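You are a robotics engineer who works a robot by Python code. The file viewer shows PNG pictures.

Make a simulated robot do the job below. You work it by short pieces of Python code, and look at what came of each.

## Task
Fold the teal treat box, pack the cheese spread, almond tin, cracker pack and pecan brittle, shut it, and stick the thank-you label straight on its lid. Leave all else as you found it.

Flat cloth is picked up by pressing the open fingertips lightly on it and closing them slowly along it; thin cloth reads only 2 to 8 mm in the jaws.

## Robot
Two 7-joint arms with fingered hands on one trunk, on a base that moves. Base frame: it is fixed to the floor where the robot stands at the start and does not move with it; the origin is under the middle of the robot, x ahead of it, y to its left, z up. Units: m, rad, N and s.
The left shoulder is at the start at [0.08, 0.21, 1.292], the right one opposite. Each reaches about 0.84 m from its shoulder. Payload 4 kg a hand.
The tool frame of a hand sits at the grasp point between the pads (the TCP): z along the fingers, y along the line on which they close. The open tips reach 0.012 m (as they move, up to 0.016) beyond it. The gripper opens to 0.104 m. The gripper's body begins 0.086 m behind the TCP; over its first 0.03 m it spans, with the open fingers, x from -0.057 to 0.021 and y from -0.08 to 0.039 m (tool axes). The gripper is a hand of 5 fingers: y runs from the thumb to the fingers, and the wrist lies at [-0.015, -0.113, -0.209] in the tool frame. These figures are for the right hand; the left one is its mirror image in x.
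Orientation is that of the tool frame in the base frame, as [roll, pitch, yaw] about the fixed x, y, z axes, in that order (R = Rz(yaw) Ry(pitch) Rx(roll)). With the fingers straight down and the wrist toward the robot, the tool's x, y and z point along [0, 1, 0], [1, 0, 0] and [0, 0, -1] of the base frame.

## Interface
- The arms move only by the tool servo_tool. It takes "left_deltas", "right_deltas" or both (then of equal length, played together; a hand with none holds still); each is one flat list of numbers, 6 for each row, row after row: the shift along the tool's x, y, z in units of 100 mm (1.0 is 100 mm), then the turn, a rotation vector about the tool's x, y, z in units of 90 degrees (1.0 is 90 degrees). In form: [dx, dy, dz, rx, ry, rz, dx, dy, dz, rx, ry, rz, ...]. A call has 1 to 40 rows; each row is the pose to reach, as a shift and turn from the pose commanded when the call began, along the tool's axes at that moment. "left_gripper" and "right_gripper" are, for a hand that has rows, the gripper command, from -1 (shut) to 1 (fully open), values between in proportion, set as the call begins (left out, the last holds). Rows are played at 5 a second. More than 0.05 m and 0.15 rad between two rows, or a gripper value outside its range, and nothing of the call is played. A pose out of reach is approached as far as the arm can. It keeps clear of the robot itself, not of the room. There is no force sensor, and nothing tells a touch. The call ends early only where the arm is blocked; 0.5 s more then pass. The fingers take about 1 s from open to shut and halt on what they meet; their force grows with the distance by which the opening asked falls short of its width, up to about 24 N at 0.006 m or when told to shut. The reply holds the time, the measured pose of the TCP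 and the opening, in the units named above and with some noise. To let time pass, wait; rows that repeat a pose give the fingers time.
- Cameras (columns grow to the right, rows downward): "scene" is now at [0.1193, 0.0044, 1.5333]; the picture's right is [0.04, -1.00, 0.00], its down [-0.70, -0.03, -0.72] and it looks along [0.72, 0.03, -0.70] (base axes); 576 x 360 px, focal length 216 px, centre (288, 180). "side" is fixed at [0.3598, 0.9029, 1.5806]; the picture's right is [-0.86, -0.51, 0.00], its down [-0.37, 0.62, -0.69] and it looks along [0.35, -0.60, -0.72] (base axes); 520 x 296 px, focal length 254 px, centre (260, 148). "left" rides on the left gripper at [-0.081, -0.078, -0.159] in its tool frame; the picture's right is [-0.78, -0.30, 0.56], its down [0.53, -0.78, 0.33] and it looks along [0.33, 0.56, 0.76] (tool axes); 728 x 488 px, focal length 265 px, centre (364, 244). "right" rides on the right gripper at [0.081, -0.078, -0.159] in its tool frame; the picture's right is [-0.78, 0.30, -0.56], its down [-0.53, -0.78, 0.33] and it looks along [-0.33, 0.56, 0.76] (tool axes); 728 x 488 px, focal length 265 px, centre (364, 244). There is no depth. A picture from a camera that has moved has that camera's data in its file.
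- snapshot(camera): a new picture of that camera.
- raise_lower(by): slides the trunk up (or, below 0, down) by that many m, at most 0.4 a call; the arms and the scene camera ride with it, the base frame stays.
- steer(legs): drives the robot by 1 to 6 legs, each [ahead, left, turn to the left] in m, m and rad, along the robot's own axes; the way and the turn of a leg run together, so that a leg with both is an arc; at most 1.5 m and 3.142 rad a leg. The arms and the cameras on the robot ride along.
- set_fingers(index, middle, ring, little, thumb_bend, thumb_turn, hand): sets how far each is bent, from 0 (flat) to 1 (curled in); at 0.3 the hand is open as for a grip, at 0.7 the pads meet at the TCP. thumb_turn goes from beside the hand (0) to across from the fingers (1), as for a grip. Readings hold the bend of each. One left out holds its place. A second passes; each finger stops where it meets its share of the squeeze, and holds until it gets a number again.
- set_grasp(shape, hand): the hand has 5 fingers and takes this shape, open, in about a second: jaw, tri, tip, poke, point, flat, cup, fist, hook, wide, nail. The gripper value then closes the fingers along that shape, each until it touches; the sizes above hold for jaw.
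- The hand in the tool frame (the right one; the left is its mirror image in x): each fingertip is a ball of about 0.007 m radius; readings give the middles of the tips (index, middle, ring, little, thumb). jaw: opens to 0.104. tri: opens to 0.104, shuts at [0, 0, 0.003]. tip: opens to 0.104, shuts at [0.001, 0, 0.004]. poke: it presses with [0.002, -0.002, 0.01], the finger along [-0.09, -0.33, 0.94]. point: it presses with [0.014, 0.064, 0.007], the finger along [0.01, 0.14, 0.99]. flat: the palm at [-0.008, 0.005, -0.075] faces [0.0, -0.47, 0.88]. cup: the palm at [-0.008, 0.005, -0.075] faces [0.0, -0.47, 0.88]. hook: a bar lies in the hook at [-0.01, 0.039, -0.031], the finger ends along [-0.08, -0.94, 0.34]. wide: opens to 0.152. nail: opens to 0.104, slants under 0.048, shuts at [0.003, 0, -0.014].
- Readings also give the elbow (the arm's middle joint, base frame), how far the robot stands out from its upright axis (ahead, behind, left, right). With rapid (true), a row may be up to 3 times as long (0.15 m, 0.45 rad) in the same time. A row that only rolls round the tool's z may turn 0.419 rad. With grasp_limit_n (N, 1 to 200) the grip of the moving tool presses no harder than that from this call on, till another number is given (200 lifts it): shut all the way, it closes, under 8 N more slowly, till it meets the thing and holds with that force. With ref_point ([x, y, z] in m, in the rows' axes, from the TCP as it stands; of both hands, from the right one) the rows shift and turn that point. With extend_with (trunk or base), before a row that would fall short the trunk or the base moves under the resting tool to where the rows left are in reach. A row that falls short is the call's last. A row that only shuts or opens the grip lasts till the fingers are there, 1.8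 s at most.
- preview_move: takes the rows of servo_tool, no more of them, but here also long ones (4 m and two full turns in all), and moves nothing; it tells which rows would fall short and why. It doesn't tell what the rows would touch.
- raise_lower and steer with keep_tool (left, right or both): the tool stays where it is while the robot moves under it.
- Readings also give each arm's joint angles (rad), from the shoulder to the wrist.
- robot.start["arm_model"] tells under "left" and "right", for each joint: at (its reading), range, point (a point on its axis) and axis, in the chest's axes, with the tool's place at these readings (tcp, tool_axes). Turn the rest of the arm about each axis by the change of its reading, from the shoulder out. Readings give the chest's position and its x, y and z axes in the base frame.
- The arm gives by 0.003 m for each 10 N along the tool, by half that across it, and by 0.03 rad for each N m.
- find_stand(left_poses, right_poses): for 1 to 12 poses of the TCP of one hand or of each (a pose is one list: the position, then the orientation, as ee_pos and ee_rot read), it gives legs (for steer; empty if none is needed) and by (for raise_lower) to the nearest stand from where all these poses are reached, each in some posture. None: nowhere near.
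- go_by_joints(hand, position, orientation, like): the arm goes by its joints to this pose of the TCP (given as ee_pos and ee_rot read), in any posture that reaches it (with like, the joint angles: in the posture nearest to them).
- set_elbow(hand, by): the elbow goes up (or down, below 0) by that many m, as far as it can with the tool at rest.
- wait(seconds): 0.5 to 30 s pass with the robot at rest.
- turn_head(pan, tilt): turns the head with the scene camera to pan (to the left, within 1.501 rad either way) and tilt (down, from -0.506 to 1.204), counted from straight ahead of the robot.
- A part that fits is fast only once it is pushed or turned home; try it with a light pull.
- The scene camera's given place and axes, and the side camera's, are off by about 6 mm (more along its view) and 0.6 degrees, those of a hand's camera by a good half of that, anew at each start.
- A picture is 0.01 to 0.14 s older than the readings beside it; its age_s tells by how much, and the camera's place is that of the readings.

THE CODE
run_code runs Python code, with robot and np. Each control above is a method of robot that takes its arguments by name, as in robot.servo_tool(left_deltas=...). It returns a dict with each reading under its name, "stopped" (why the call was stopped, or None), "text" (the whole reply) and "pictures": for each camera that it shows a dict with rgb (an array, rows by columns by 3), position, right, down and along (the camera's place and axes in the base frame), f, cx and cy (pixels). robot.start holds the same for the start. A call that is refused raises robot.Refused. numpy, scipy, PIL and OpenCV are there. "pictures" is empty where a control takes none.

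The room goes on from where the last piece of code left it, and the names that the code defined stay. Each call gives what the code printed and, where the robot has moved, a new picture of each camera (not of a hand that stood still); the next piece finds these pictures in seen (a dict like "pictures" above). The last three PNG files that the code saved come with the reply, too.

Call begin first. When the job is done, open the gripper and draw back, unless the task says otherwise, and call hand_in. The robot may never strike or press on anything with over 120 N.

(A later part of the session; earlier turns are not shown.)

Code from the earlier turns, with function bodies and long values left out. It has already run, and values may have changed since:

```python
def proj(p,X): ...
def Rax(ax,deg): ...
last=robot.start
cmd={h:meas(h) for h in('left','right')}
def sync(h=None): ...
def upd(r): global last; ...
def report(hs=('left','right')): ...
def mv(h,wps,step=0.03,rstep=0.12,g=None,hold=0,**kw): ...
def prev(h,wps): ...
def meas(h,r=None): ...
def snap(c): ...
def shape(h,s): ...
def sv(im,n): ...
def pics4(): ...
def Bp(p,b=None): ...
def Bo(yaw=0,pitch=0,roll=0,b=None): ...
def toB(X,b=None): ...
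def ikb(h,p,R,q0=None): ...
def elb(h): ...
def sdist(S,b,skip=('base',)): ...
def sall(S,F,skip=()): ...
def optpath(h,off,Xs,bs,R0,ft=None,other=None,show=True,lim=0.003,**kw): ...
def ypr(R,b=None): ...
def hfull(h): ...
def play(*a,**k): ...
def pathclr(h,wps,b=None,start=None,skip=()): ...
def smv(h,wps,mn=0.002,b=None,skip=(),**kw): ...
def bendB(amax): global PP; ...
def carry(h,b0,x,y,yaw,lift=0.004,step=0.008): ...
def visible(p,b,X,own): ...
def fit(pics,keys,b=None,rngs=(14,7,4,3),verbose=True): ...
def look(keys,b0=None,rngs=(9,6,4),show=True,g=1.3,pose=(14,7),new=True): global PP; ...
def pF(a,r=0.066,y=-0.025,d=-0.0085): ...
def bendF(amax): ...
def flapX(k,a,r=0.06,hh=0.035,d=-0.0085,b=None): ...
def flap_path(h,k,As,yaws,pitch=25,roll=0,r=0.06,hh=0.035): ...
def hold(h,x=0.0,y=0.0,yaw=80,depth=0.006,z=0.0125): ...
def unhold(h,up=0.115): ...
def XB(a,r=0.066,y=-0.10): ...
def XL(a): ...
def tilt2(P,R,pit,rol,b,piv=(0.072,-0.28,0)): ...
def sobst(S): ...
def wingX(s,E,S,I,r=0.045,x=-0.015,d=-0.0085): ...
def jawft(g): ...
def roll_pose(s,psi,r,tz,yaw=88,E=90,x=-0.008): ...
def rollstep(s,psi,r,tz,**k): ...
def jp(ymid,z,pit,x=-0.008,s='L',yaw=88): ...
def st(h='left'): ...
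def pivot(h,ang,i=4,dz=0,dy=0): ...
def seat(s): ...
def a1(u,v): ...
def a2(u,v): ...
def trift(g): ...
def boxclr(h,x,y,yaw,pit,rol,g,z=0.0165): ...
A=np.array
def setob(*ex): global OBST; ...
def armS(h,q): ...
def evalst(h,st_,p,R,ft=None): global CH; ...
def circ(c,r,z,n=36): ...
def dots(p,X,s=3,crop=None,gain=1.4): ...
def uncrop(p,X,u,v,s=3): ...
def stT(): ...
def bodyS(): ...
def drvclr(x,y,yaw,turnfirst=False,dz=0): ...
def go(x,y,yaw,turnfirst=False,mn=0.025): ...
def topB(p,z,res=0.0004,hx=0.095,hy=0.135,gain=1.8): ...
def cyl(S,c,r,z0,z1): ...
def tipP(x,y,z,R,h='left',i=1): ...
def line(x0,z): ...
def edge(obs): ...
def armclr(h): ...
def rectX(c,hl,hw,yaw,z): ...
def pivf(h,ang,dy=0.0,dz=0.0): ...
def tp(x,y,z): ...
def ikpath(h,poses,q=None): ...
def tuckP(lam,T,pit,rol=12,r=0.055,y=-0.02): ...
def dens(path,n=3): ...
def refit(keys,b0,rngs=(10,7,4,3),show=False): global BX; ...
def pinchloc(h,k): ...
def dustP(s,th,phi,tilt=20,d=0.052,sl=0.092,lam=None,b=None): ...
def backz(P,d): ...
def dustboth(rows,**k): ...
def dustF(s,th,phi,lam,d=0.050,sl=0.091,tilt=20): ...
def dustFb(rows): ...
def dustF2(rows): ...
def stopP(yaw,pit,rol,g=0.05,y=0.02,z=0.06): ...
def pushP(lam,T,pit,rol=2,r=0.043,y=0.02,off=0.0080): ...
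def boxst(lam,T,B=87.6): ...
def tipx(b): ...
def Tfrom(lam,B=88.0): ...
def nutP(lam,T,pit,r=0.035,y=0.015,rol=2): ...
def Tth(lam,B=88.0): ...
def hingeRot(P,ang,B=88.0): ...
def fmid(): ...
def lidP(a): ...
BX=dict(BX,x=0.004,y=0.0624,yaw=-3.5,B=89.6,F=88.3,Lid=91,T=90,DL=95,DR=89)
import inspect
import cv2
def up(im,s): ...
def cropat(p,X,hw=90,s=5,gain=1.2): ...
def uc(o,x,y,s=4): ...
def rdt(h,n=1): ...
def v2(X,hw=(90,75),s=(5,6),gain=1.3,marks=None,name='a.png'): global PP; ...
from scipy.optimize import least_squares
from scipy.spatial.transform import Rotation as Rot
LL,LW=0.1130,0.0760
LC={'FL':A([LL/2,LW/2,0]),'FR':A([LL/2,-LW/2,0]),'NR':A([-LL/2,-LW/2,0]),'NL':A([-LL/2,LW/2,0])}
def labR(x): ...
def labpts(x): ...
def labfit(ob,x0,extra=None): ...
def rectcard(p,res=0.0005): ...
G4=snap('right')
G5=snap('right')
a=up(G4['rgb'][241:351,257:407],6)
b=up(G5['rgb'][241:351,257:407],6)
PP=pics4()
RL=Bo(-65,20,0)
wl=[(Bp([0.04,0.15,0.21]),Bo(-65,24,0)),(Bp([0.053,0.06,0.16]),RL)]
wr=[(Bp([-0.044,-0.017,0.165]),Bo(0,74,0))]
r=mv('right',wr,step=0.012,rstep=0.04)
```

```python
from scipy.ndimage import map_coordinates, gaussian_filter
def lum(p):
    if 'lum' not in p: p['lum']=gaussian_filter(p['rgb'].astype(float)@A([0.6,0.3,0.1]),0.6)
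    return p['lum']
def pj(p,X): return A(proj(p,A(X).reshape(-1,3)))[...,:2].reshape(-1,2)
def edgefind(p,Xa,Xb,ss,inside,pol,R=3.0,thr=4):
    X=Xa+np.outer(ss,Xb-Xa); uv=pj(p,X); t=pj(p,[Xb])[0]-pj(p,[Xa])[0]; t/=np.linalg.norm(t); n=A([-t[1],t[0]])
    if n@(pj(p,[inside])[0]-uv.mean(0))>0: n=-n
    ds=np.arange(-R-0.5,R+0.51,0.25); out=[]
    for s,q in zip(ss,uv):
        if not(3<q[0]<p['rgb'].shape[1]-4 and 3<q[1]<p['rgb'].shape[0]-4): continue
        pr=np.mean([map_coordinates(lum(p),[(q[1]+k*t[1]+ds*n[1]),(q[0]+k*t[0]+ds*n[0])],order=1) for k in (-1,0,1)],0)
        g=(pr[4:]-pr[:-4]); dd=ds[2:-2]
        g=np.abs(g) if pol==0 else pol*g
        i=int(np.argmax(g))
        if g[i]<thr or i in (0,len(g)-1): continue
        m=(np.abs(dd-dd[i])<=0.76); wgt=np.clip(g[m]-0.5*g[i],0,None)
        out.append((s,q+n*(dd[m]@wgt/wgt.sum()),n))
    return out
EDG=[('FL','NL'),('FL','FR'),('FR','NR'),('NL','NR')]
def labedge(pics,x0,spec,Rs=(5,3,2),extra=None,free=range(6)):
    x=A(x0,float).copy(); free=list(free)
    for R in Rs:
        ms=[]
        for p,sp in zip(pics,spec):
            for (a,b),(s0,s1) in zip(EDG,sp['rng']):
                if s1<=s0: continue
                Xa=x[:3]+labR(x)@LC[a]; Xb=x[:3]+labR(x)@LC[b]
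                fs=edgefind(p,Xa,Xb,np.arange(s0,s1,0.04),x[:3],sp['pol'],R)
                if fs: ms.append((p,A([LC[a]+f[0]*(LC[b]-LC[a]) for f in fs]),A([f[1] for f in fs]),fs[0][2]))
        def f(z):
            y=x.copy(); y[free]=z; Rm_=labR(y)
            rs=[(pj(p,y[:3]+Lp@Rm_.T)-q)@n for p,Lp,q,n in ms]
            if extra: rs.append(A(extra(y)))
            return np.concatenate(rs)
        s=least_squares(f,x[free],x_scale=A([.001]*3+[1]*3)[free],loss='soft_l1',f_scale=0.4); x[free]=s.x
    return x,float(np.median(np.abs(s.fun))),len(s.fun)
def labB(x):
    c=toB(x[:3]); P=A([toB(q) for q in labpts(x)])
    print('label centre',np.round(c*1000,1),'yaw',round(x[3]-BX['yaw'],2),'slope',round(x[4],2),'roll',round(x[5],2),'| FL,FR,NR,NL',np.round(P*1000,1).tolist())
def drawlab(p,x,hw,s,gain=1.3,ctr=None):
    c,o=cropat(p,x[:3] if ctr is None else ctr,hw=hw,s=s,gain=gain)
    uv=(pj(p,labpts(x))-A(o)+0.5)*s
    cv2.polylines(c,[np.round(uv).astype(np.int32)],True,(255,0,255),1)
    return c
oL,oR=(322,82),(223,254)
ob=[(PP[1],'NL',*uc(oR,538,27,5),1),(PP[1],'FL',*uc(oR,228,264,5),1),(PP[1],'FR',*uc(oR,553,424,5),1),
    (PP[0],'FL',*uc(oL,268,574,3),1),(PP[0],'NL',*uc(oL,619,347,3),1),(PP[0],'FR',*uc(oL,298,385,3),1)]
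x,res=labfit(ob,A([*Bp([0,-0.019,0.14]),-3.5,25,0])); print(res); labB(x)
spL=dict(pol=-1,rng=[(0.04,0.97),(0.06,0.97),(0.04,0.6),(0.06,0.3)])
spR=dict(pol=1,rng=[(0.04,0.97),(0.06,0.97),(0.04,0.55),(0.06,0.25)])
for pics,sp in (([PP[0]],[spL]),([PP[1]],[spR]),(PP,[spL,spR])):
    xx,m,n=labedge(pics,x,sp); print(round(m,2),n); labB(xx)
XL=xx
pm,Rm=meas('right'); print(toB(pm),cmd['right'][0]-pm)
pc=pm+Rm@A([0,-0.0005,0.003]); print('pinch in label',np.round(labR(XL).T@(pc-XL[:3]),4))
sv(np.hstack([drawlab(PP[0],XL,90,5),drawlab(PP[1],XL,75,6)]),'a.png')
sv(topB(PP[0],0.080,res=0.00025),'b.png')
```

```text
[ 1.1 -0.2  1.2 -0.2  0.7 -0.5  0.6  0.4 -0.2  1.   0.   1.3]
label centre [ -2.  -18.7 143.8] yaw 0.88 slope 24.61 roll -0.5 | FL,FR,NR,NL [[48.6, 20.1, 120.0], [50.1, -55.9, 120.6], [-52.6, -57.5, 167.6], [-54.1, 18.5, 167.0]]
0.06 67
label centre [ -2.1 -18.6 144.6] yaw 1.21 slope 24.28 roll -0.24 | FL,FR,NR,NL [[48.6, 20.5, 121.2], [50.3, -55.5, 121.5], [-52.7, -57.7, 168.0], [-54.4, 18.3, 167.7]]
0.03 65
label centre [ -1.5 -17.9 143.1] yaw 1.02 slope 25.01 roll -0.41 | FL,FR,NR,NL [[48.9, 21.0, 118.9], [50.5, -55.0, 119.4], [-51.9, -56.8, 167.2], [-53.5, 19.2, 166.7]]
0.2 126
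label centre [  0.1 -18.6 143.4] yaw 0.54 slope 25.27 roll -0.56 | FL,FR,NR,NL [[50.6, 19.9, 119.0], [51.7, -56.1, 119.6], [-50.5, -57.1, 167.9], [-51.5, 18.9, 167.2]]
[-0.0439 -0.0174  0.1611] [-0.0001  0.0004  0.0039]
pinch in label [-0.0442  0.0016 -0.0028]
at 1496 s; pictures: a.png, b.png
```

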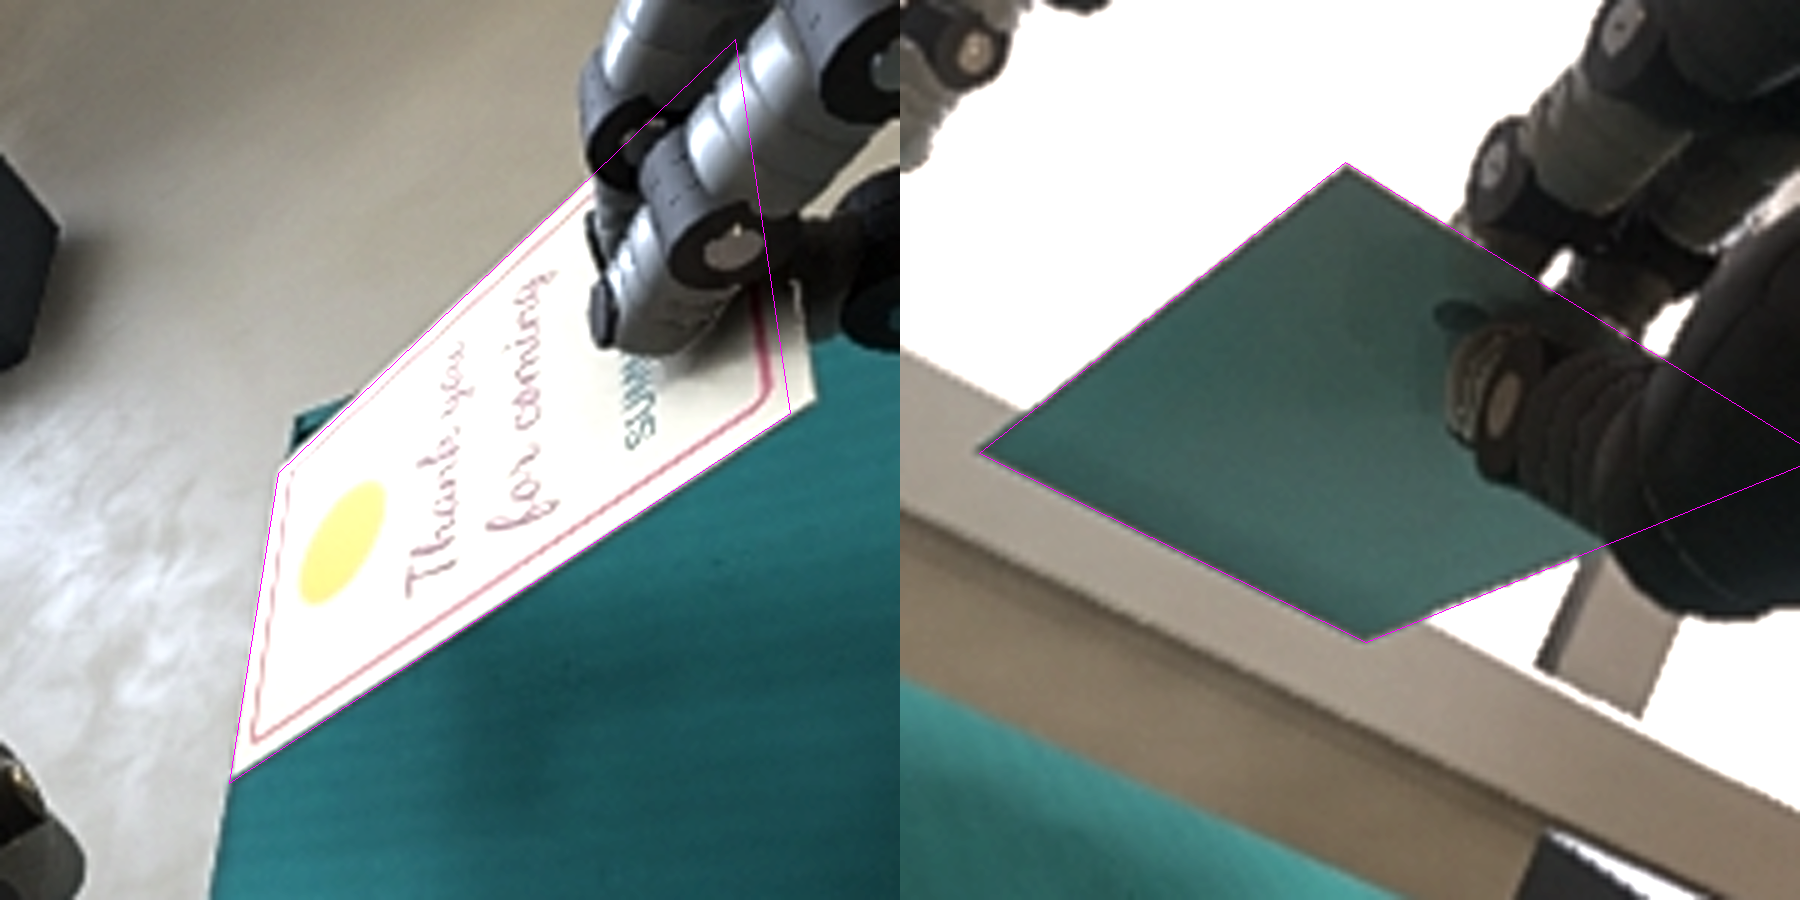

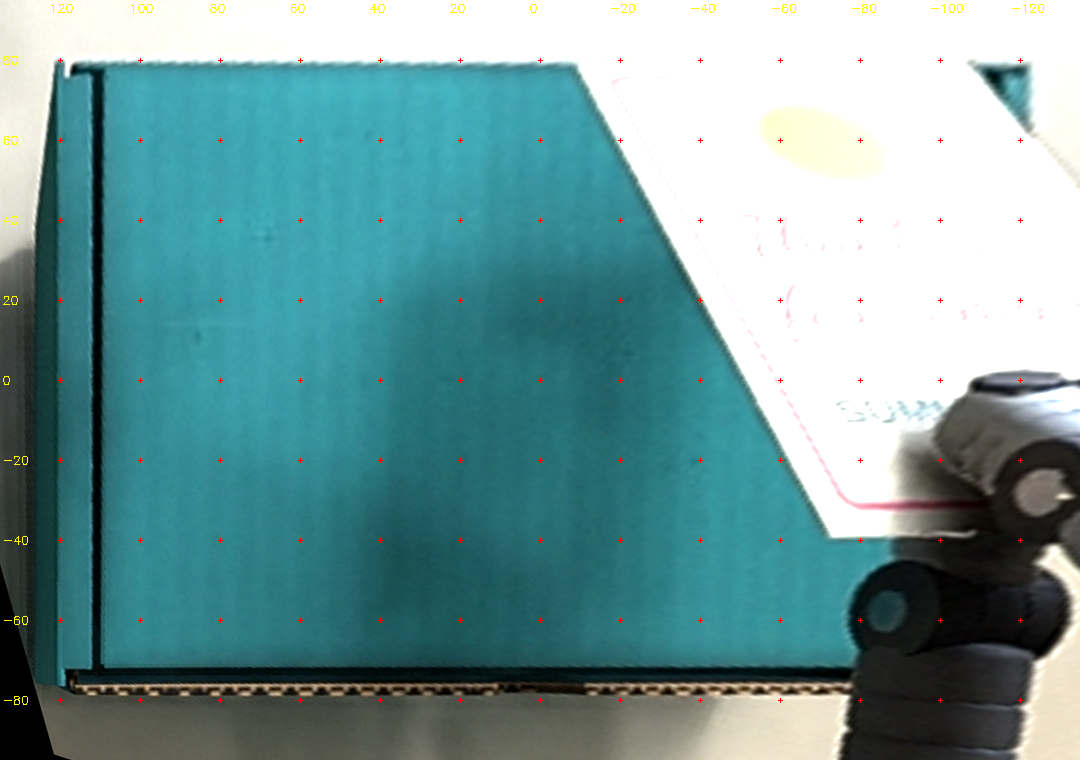

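```python
spL=dict(pol=-1,rng=[(0.04,0.97),(0.06,0.97),(0.04,0.6),(0.06,0.3)])
def measlab(x0,useR=True,show=True,Rs=(6,4,2.5,2),polR=1):
    global PP
    r=robot.wait(seconds=0.5); upd(r)
    PP=[snap('left'),snap('right')]
    xl,m,n=labedge([PP[0]],x0,[spL],Rs); print('L',round(m,2),n,end=' '); labB(xl)
    xr=None
    if useR:
        xr,m,n=labedge([PP[1]],x0,[dict(spR,pol=polR)],Rs); print('R',round(m,2),n,end=' '); labB(xr)
    if show:
        sv(np.hstack([drawlab(PP[0],xl,112,4),drawlab(PP[1],xl if xr is None else xr,75,6,gain=1.8)]),'a.png')
    return xl,xr
def moved(x,pa,Ra,pb,Rb):
    Rn=Rb@Ra.T@labR(x); c=pb+Rb@Ra.T@(x[:3]-pa)
    return A([*c,*Rot.from_matrix(Rn).as_euler('ZYX',degrees=True)])
def faredge(x): return x[:3]+labR(x)@A([LL/2,0,0])
x0=A([*Bp([-0.002,-0.0183,0.144]),BX['yaw']+1.1,24.6,-0.3])
xl,xr=measlab(x0,show=False); XL=(xl+xr)/2
pa,Ra=cmd['right'][0].copy(),cmd['right'][1].copy()
dyaw=(-3.6-XL[3]); Rb=Rax(A([0,0,1.]),dyaw)@Ra
xt=moved(XL,pa,Ra,pa,Rb)
FE=Bp([0.0585,-0.0195,0.0865])
pb=pa+FE-faredge(xt)
print(dyaw,toB(pb),ypr(Rb))
print(pathclr('right',[(pb,Rb)]))
r=mv('right',[(pb,Rb)],step=0.008,hold=1)
xl,xr=measlab(moved(XL,pa,Ra,pb,Rb)); XL=(xl+xr)/2
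report()
sv(topB(PP[0],0.080,res=0.00025),'b.png')
```

```text
L 0.05 67 label centre [ -2.2 -18.4 145.1] yaw 1.17 slope 24.32 roll -0.21 | FL,FR,NR,NL [[48.4, 20.6, 121.7], [50.1, -55.4, 122.0], [-52.9, -57.5, 168.5], [-54.5, 18.5, 168.3]]
R 0.03 65 label centre [ -1.5 -17.9 143.4] yaw 1.04 slope 25.0 roll -0.38 | FL,FR,NR,NL [[48.9, 21.0, 119.3], [50.4, -55.0, 119.7], [-51.9, -56.8, 167.5], [-53.5, 19.2, 167.0]]
-1.2084631726904536 [-0.0349 -0.0174  0.1308] [-1, 74, 0]
(np.float64(0.02344114279904666), (4, 5, 'thumb2', 'box'), np.float64(0.09335252693476298))
right pos [-0.0311  0.0468  0.1289] err mm [ 0.8 -0.5 -1.9] rot err deg [ 0.2  0.  -0.1] gap 0.0
L 0.03 67 label centre [  6.5 -18.7 112.5] yaw 0.11 slope 24.39 roll -0.26 | FL,FR,NR,NL [[57.8, 19.4, 89.0], [58.1, -56.6, 89.3], [-44.8, -56.8, 136.0], [-45.1, 19.2, 135.7]]
R 0.04 65 label centre [  7.9 -19.7 108.8] yaw -0.02 slope 24.95 roll -0.52 | FL,FR,NR,NL [[59.0, 18.2, 84.7], [59.3, -57.8, 85.3], [-43.2, -57.7, 133.0], [-43.4, 18.3, 132.3]]
Traceback (most recent call last):
  File "code233", line 27, in <module>
    xl,xr=measlab(moved(XL,pa,Ra,pb,Rb)); XL=(xl+xr)/2
          ~~~~~~~^^^^^^^^^^^^^^^^^^^^^^^
  File "code233", line 11, in measlab
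    sv(np.hstack([drawlab(PP[0],xl,112,4),drawlab(PP[1],xl if xr is None else xr,75,6,gain=1.8)]),'a.png')
       ~~~~~~~~~^^^^^^^^^^^^^^^^^^^^^^^^^^^^^^^^^^^^^^^^^^^^^^^^^^^^^^^^^^^^^^^^^^^^^^^^^^^^^^^^^
ValueError: all the input array dimensions except for the concatenation axis must match exactly, but along dimension 0, the array at index 0 has size 896 and the array at index 1 has size 900
at 1498 s; pictures: scene, right, side
```

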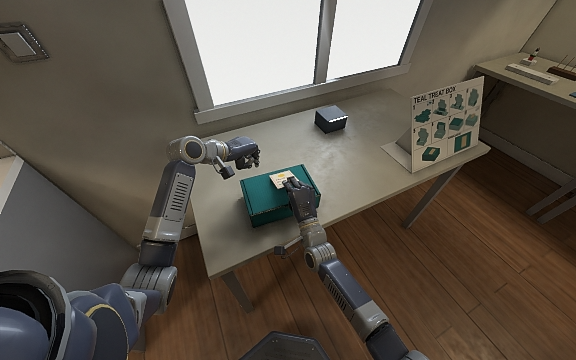

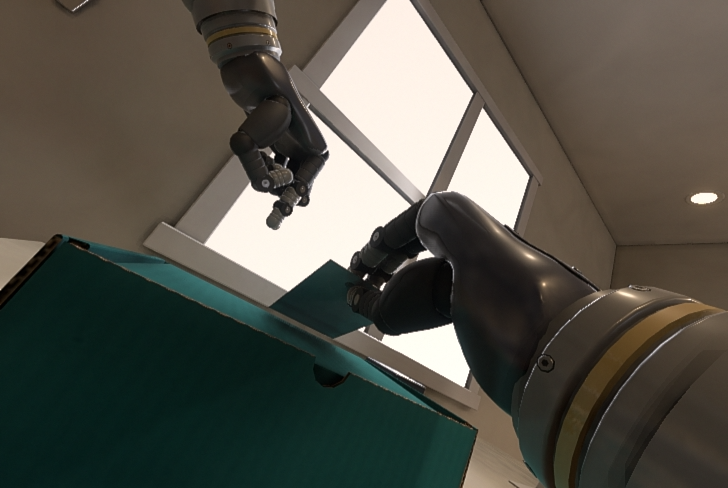

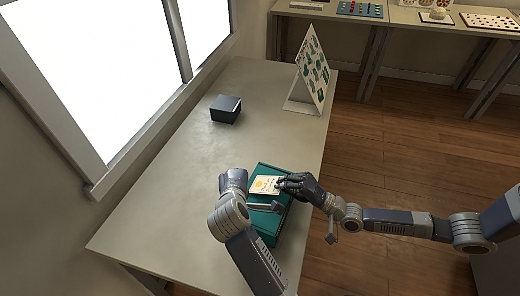

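```python
def measlab(x0,useR=True,show=True,Rs=(6,4,2.5,2),polR=1):
    global PP
    r=robot.wait(seconds=0.5); upd(r)
    PP=[snap('left'),snap('right')]
    xl,m,n=labedge([PP[0]],x0,[spL],Rs); print('L',round(m,2),n,end=' '); labB(xl)
    xr=None
    if useR:
        xr,m,n=labedge([PP[1]],x0,[dict(spR,pol=polR)],Rs); print('R',round(m,2),n,end=' '); labB(xr)
    if show:
        cR,o=cropat(PP[1],x0[:3],hw=75,s=6,gain=2.0)
        sv(np.hstack([drawlab(PP[0],xl,90,5,gain=1.0),cR]),'a.png')
    return xl,xr
xl,xr=measlab(moved(XL,pa,Ra,pb,Rb)); XL=(xl+xr)/2
report()
sv(topB(PP[0],0.080,res=0.00025,gain=1.2),'b.png')
```

```text
L 0.04 67 label centre [  6.6 -18.8 112.2] yaw 0.15 slope 24.34 roll -0.28 | FL,FR,NR,NL [[57.9, 19.3, 88.8], [58.2, -56.7, 89.1], [-44.7, -57.0, 135.7], [-45.1, 19.0, 135.4]]
R 0.04 65 label centre [  7.8 -19.6 108.8] yaw -0.01 slope 24.94 roll -0.57 | FL,FR,NR,NL [[58.9, 18.4, 84.6], [59.2, -57.6, 85.3], [-43.3, -57.6, 133.0], [-43.6, 18.4, 132.3]]
left pos [0.0606 0.1173 0.1583] err mm [-0.  -1.8 -1.7] rot err deg [ 0.  -0.   0.2] gap 0.0001
right pos [-0.0313  0.0468  0.1289] err mm [ 0.6 -0.4 -1.9] rot err deg [ 0.2  0.  -0.1] gap 0.0
at 1499 s; pictures: scene, side, a.png, b.png
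```

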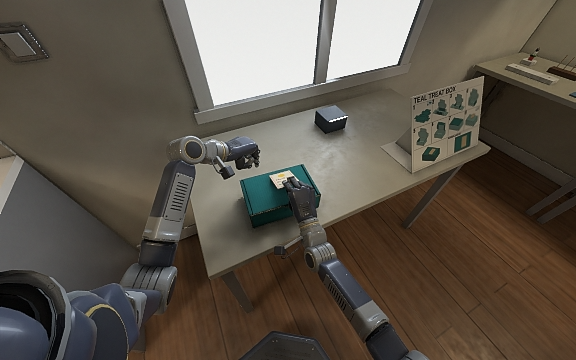

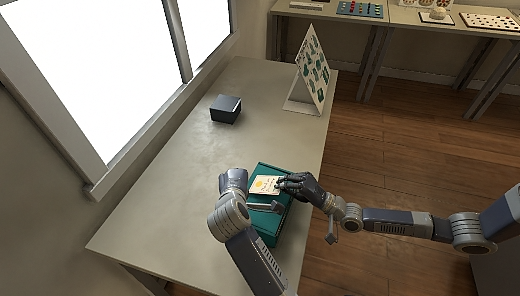

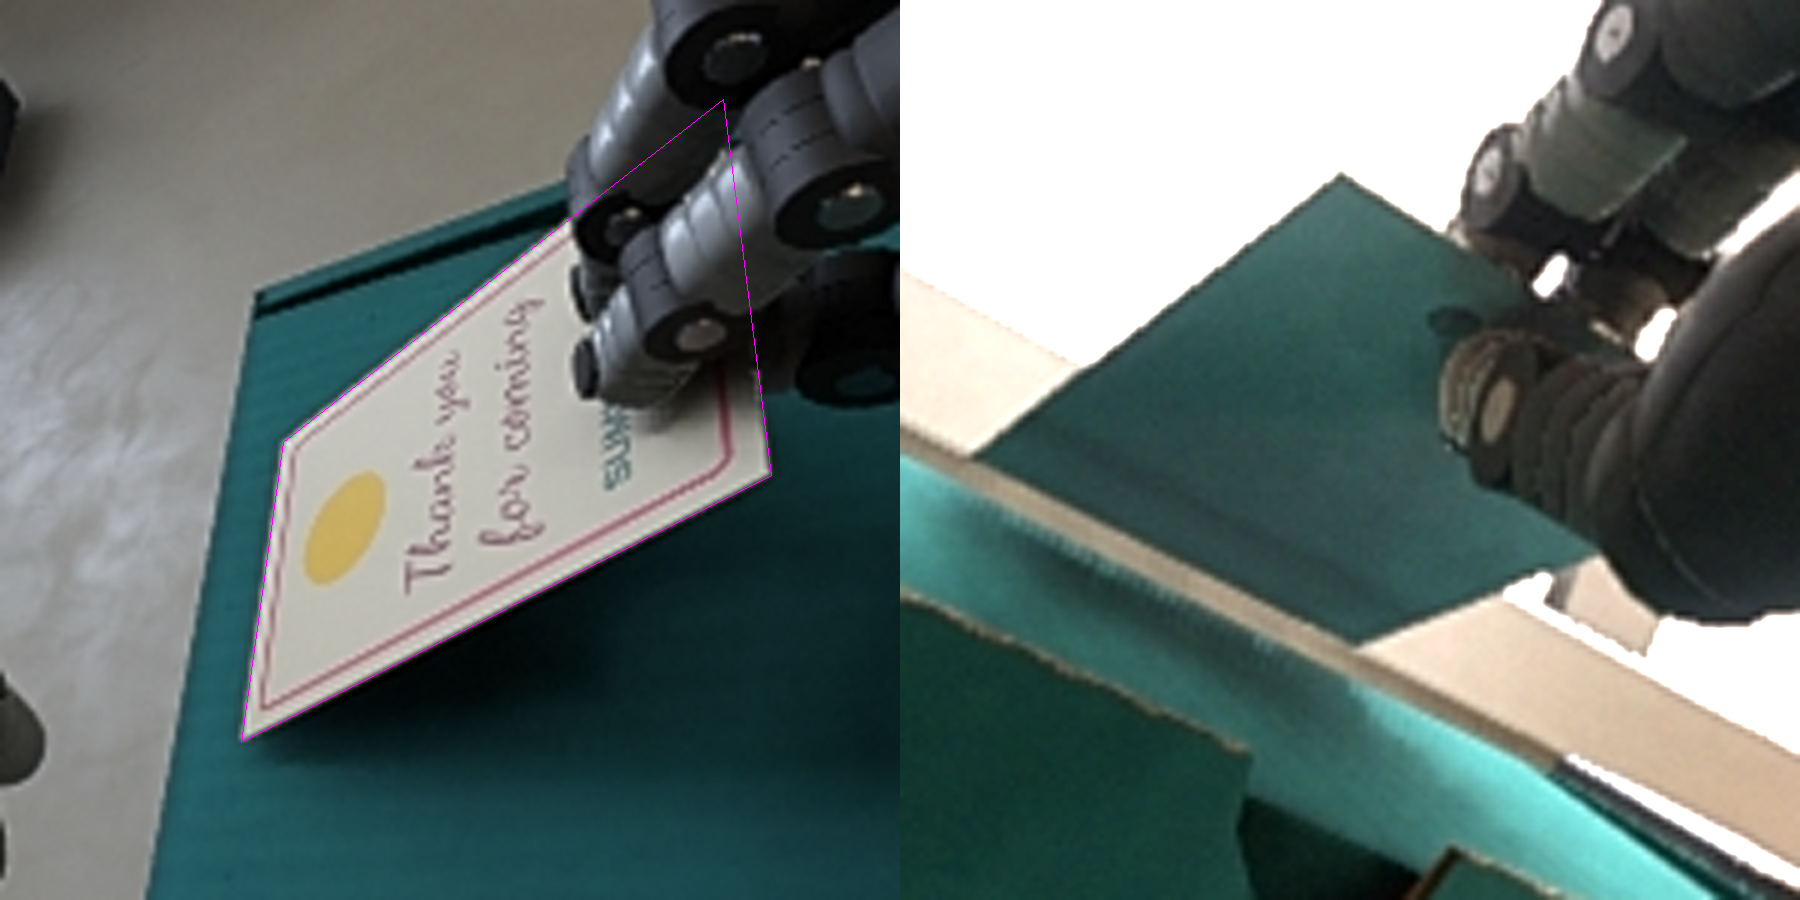

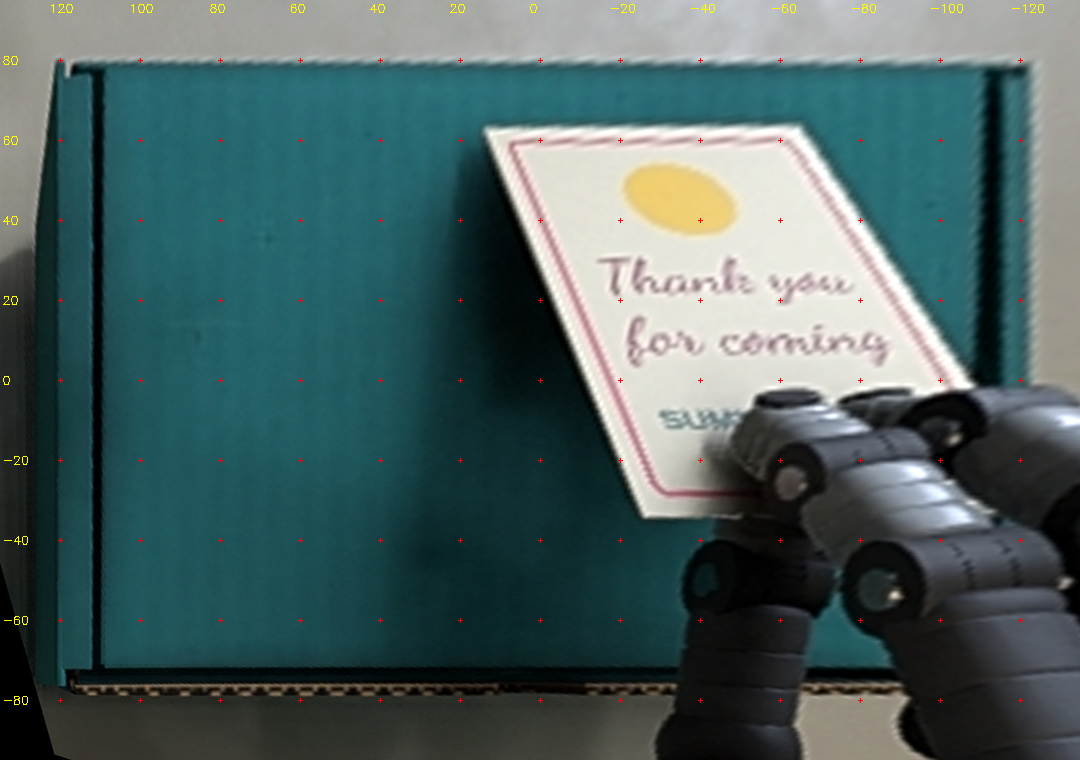

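```python
pa,Ra=cmd['right'][0].copy(),cmd['right'][1].copy()
Rb=Rax(A([0,0,1.]),-0.3)@Ra
xt=moved(XL,pa,Ra,pa,Rb)
pb=pa+faredge(XL)-faredge(xt)+A([0,0,-0.0035])
r=mv('right',[(pb,Rb)],step=0.002,hold=1)
pb2=pb+A([-0.0003,0,-0.003])
r=mv('right',[(pb2,Rb)],step=0.001,hold=1)
xl,xr=measlab(moved(XL,pa,Ra,pb2,Rb),useR=False); XL=xl
report()
sv(topB(PP[0],0.080,res=0.00025,gain=1.2),'b.png')
```

```text
right pos [-0.0316  0.0482  0.1266] err mm [ 0.3  0.5 -0.7] rot err deg [ 0.3  0.1 -0.2] gap 0.0
right pos [-0.0312  0.0481  0.1223] err mm [ 1.   0.4 -2. ] rot err deg [ 0.2  0.1 -0.3] gap 0.0
L 0.04 67 label centre [  7.  -18.3 106.2] yaw -0.33 slope 23.12 roll -0.08 | FL,FR,NR,NL [[59.2, 19.4, 84.0], [58.8, -56.6, 84.1], [-45.2, -56.0, 128.5], [-44.8, 20.0, 128.4]]
left pos [0.0607 0.1172 0.1583] err mm [ 0.1 -1.8 -1.7] rot err deg [ 0.  -0.   0.2] gap 0.0001
right pos [-0.0313  0.0481  0.1223] err mm [ 0.9  0.4 -2. ] rot err deg [ 0.2  0.  -0.2] gap 0.0
at 1502 s; pictures: scene, right, side, a.png, b.png
```

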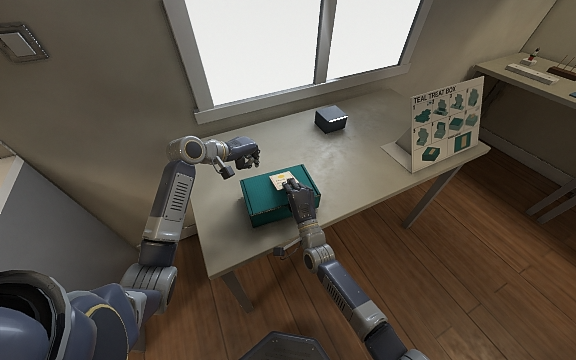

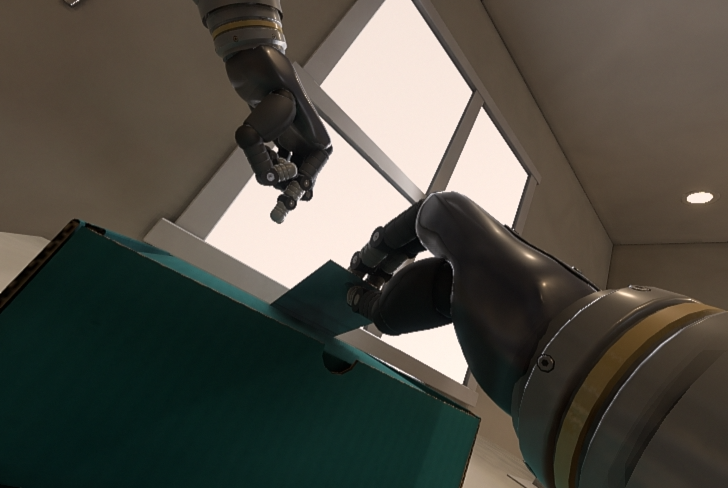

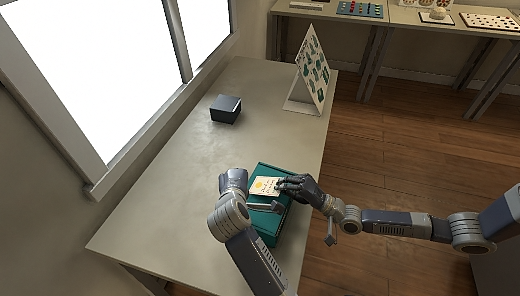

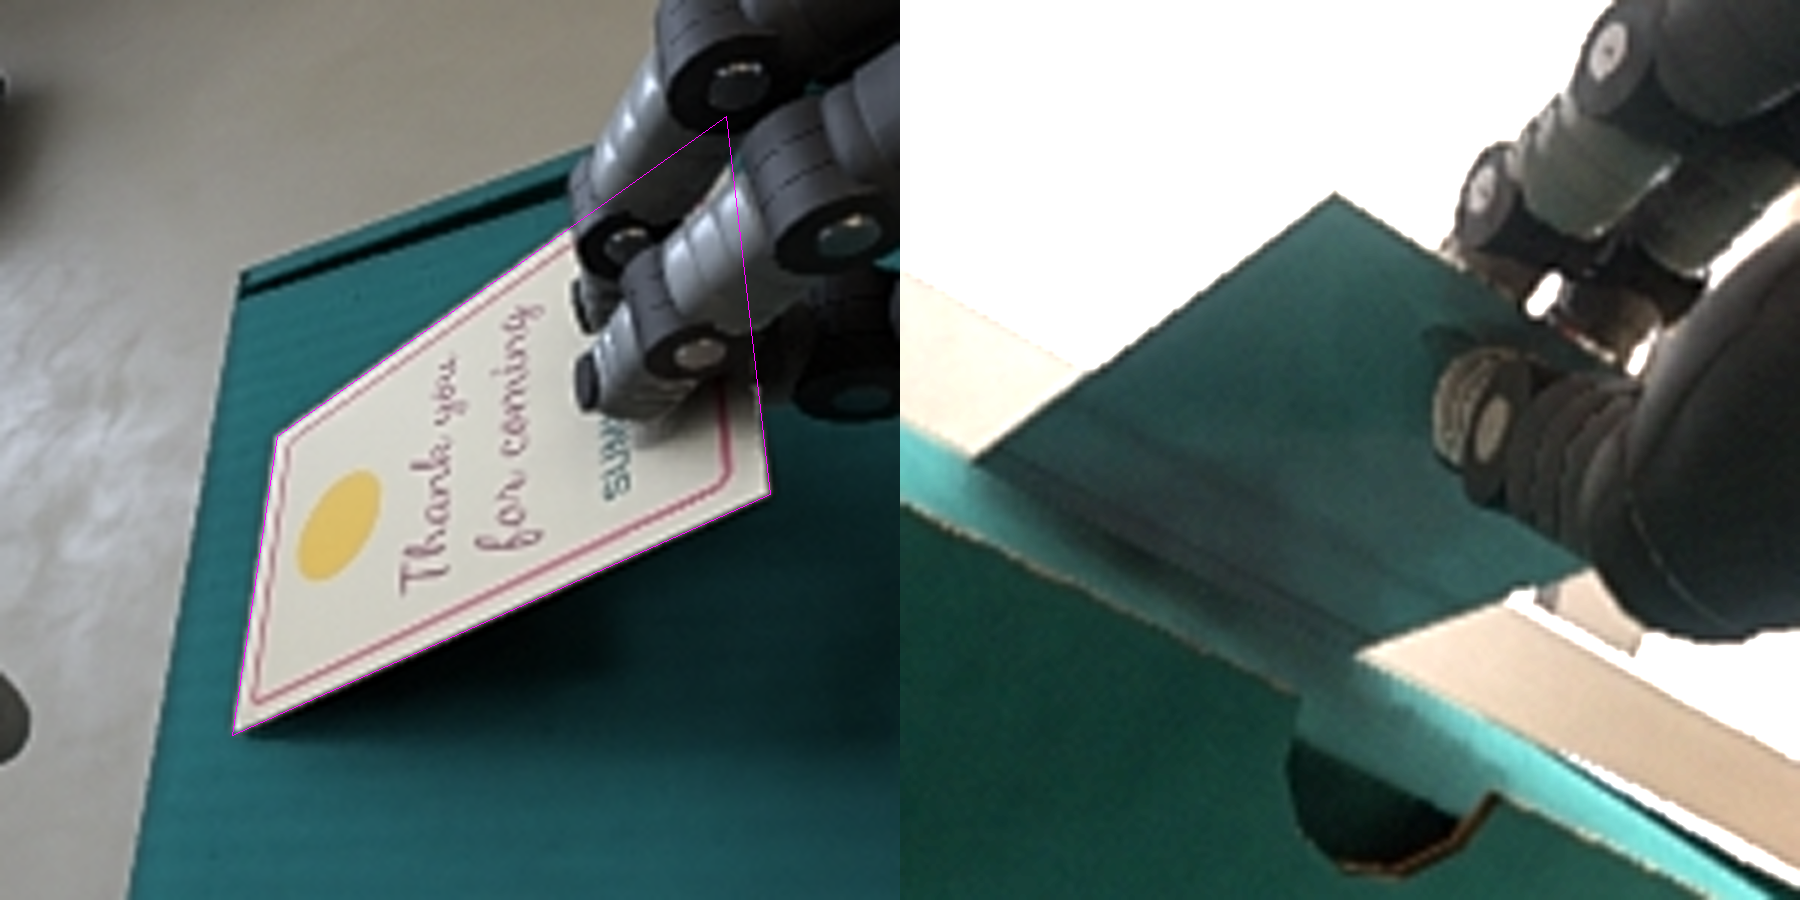

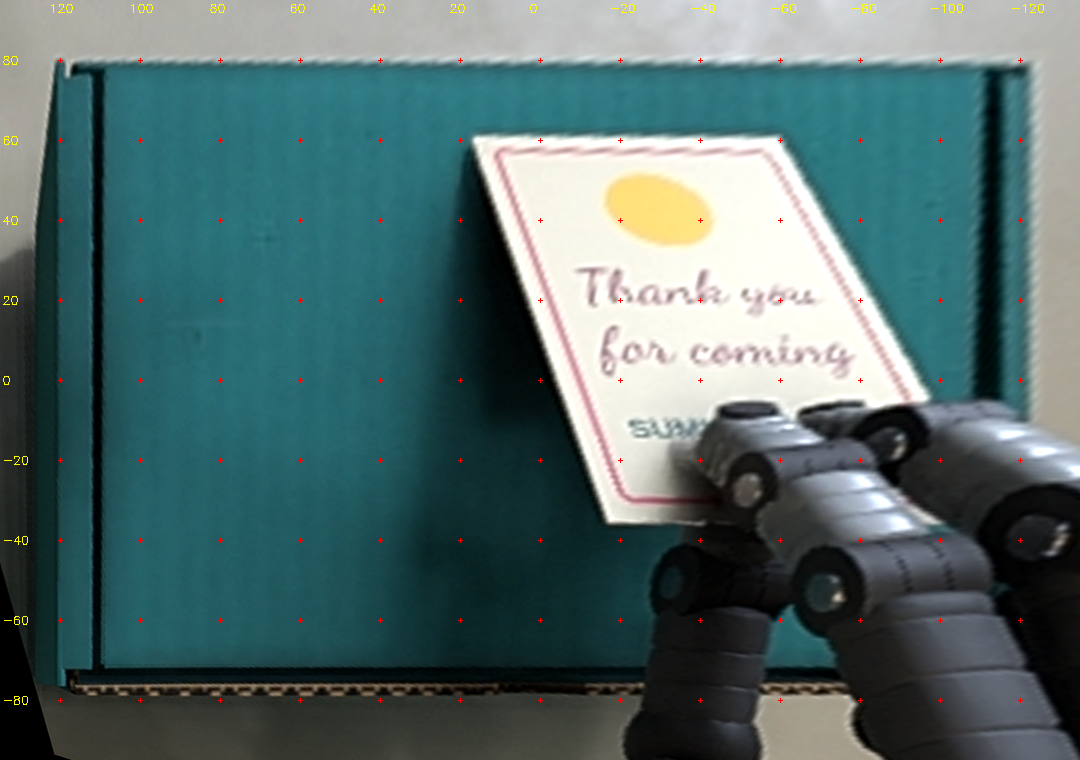

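```python
pa,Ra=cmd['right'][0].copy(),cmd['right'][1].copy()
ex=Bp([1,0,0])-Bp([0,0,0]); ey=Bp([0,1,0])-Bp([0,0,0]); ez=A([0,0,1.])
sh=-0.002*ex+0.0015*ey
w=[(pa+0.003*ez,Ra),(pa+0.003*ez+sh,Ra),(pa+0.003*ez+sh,Ra),(pa+sh,Ra)]
s0=np.radians(23.1); Lp=0.100
for sdeg in (22,21,20,19):
    s=np.radians(sdeg)
    w.append((pa+sh-ex*Lp*(np.cos(s)-np.cos(s0))+ez*Lp*(np.sin(s)-np.sin(s0)),Ra))
print(pathclr('right',w))
r=mv('right',w,step=0.002,hold=1)
fe=faredge(XL)+sh
x0=XL.copy(); x0[4]=19; x0[:3]=fe-labR(x0)@A([LL/2,0,0])
xl,xr=measlab(x0,useR=False); XL=xl
report()
sv(topB(PP[0],0.0815,res=0.00025,gain=1.2),'b.png')
```

```text
(np.float64(0.010370519645584032), (7, 8, 'thumb2', 'box'), np.float64(0.09437662406258598))
right pos [-0.0388  0.0501  0.1166] err mm [-2.2  0.7 -1. ] rot err deg [ 0.2  0.1 -0.2] gap 0.0
L 0.03 67 label centre [  3.6 -19.1 101.6] yaw -2.18 slope 18.45 roll 0.82 | FL,FR,NR,NL [[58.8, 16.9, 84.2], [55.5, -59.1, 83.2], [-51.6, -55.0, 119.0], [-48.3, 20.9, 120.0]]
left pos [0.0606 0.1173 0.1583] err mm [-0.  -1.8 -1.7] rot err deg [ 0.  -0.   0.2] gap 0.0001
right pos [-0.0387  0.05    0.1167] err mm [-2.1  0.5 -0.9] rot err deg [ 0.2  0.1 -0.2] gap 0.0
at 1505 s; pictures: scene, right, side, a.png, b.png
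```

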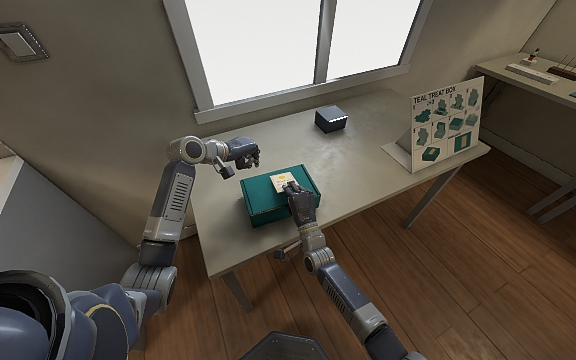

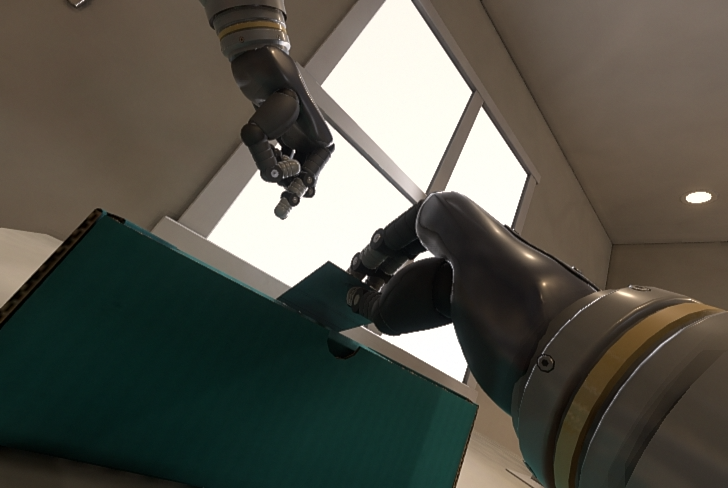

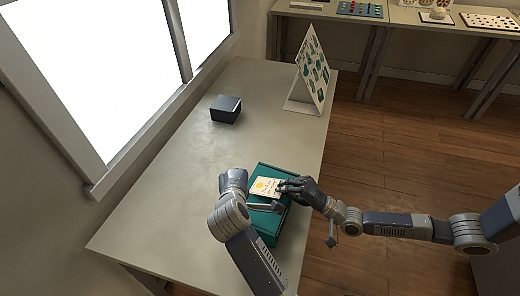

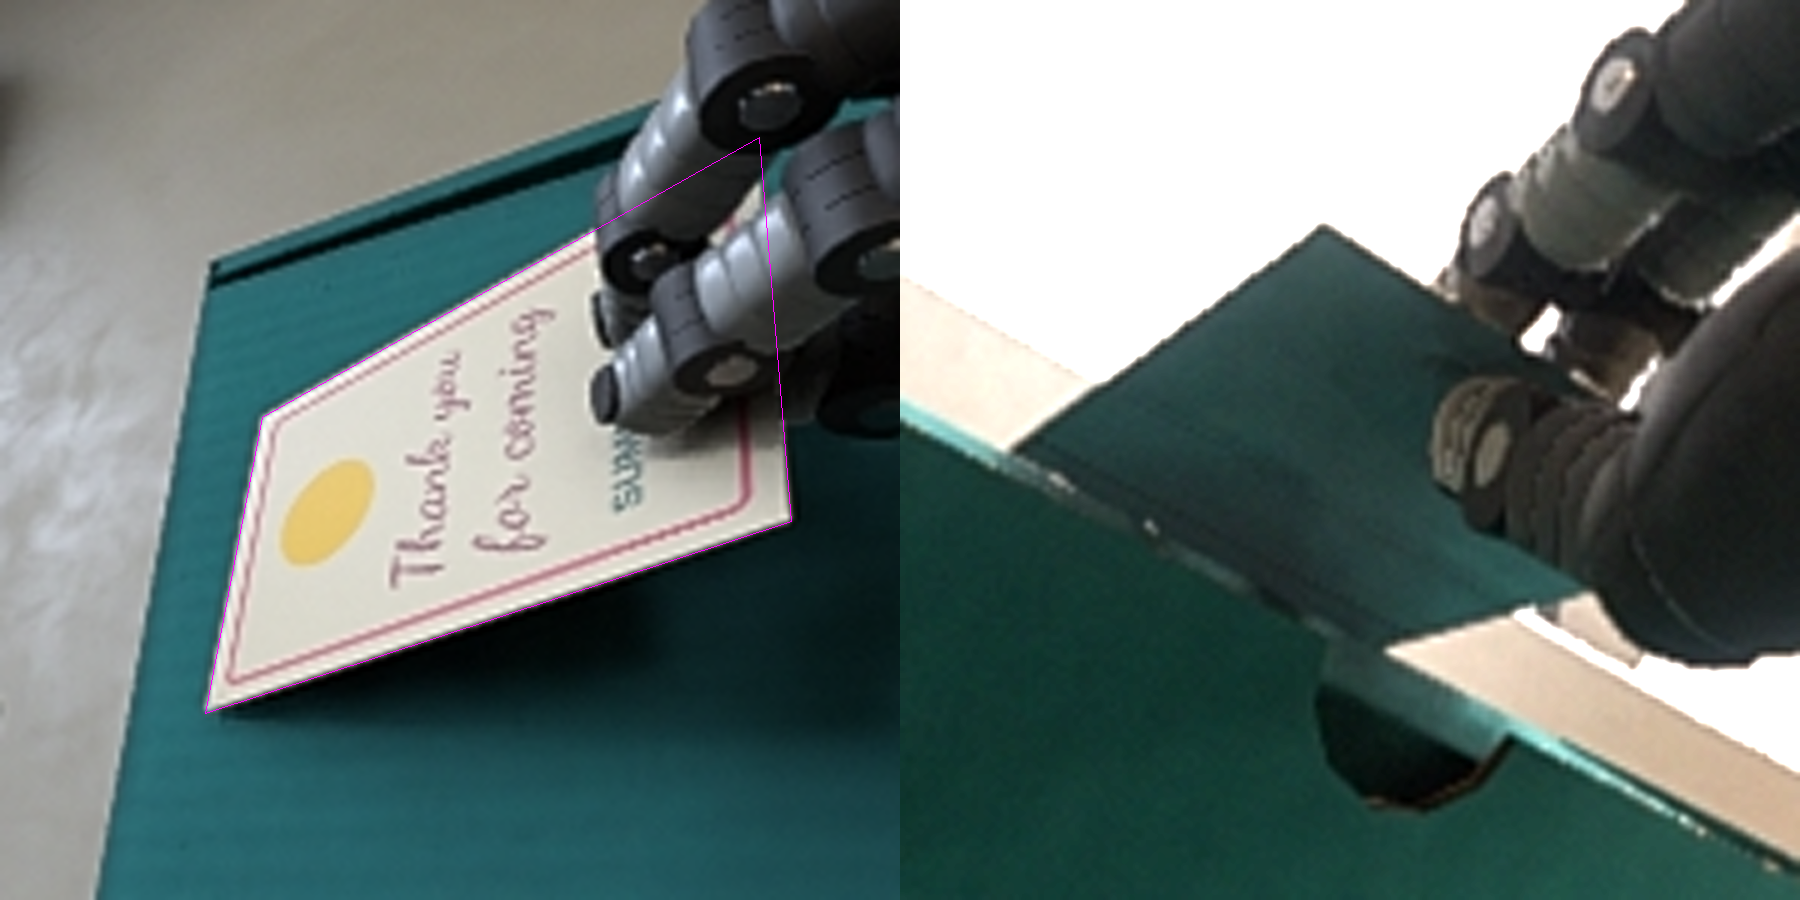

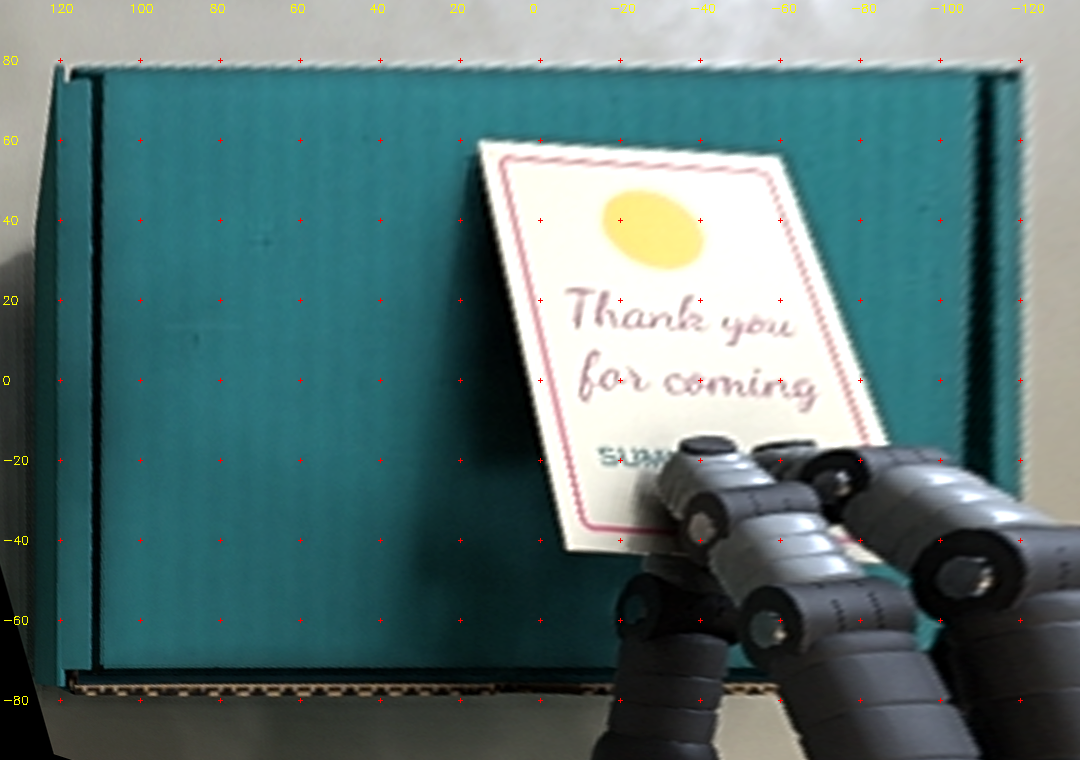

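```python
def rotlab(deg,ctr,shift=A([0,0,0.]),step=0.002):
    pa,Ra=cmd['right'][0].copy(),cmd['right'][1].copy()
    Rz=Rax(A([0,0,1.]),deg)
    pb=ctr+Rz@(pa-ctr)+shift
    return mv('right',[(pb,Rz@Ra)],step=step,rstep=0.012,hold=1)
r=rotlab(2.2,XL[:3])
x0=XL.copy(); x0[3]+=1.5
xl,xr=measlab(x0,useR=False); XL=xl
t,b=rdt('right'); print(b,np.round(t[[0,1,4]]*1000,1).tolist(),last['right_finger_gap'])
sv(topB(PP[0],0.0815,res=0.00025,gain=1.2),'b.png')
```

```text
right pos [-0.0369  0.0479  0.115 ] err mm [-0.1  0.1 -2.6] rot err deg [ 0.1 -0.  -0.2] gap 0.0
L 0.04 67 label centre [  4.  -18.6 101.4] yaw 0.03 slope 18.24 roll 0.67 | FL,FR,NR,NL [[57.7, 19.4, 84.2], [57.5, -56.6, 83.3], [-49.8, -56.6, 118.7], [-49.6, 19.4, 119.6]]
[0.7  0.71 1.   1.   0.71 1.  ] [[7.7, 4.4, 4.3], [-8.9, 3.6, 3.7], [-0.6, -5.2, 1.9]] 0.0
at 1506 s; pictures: scene, side, a.png, b.png
```

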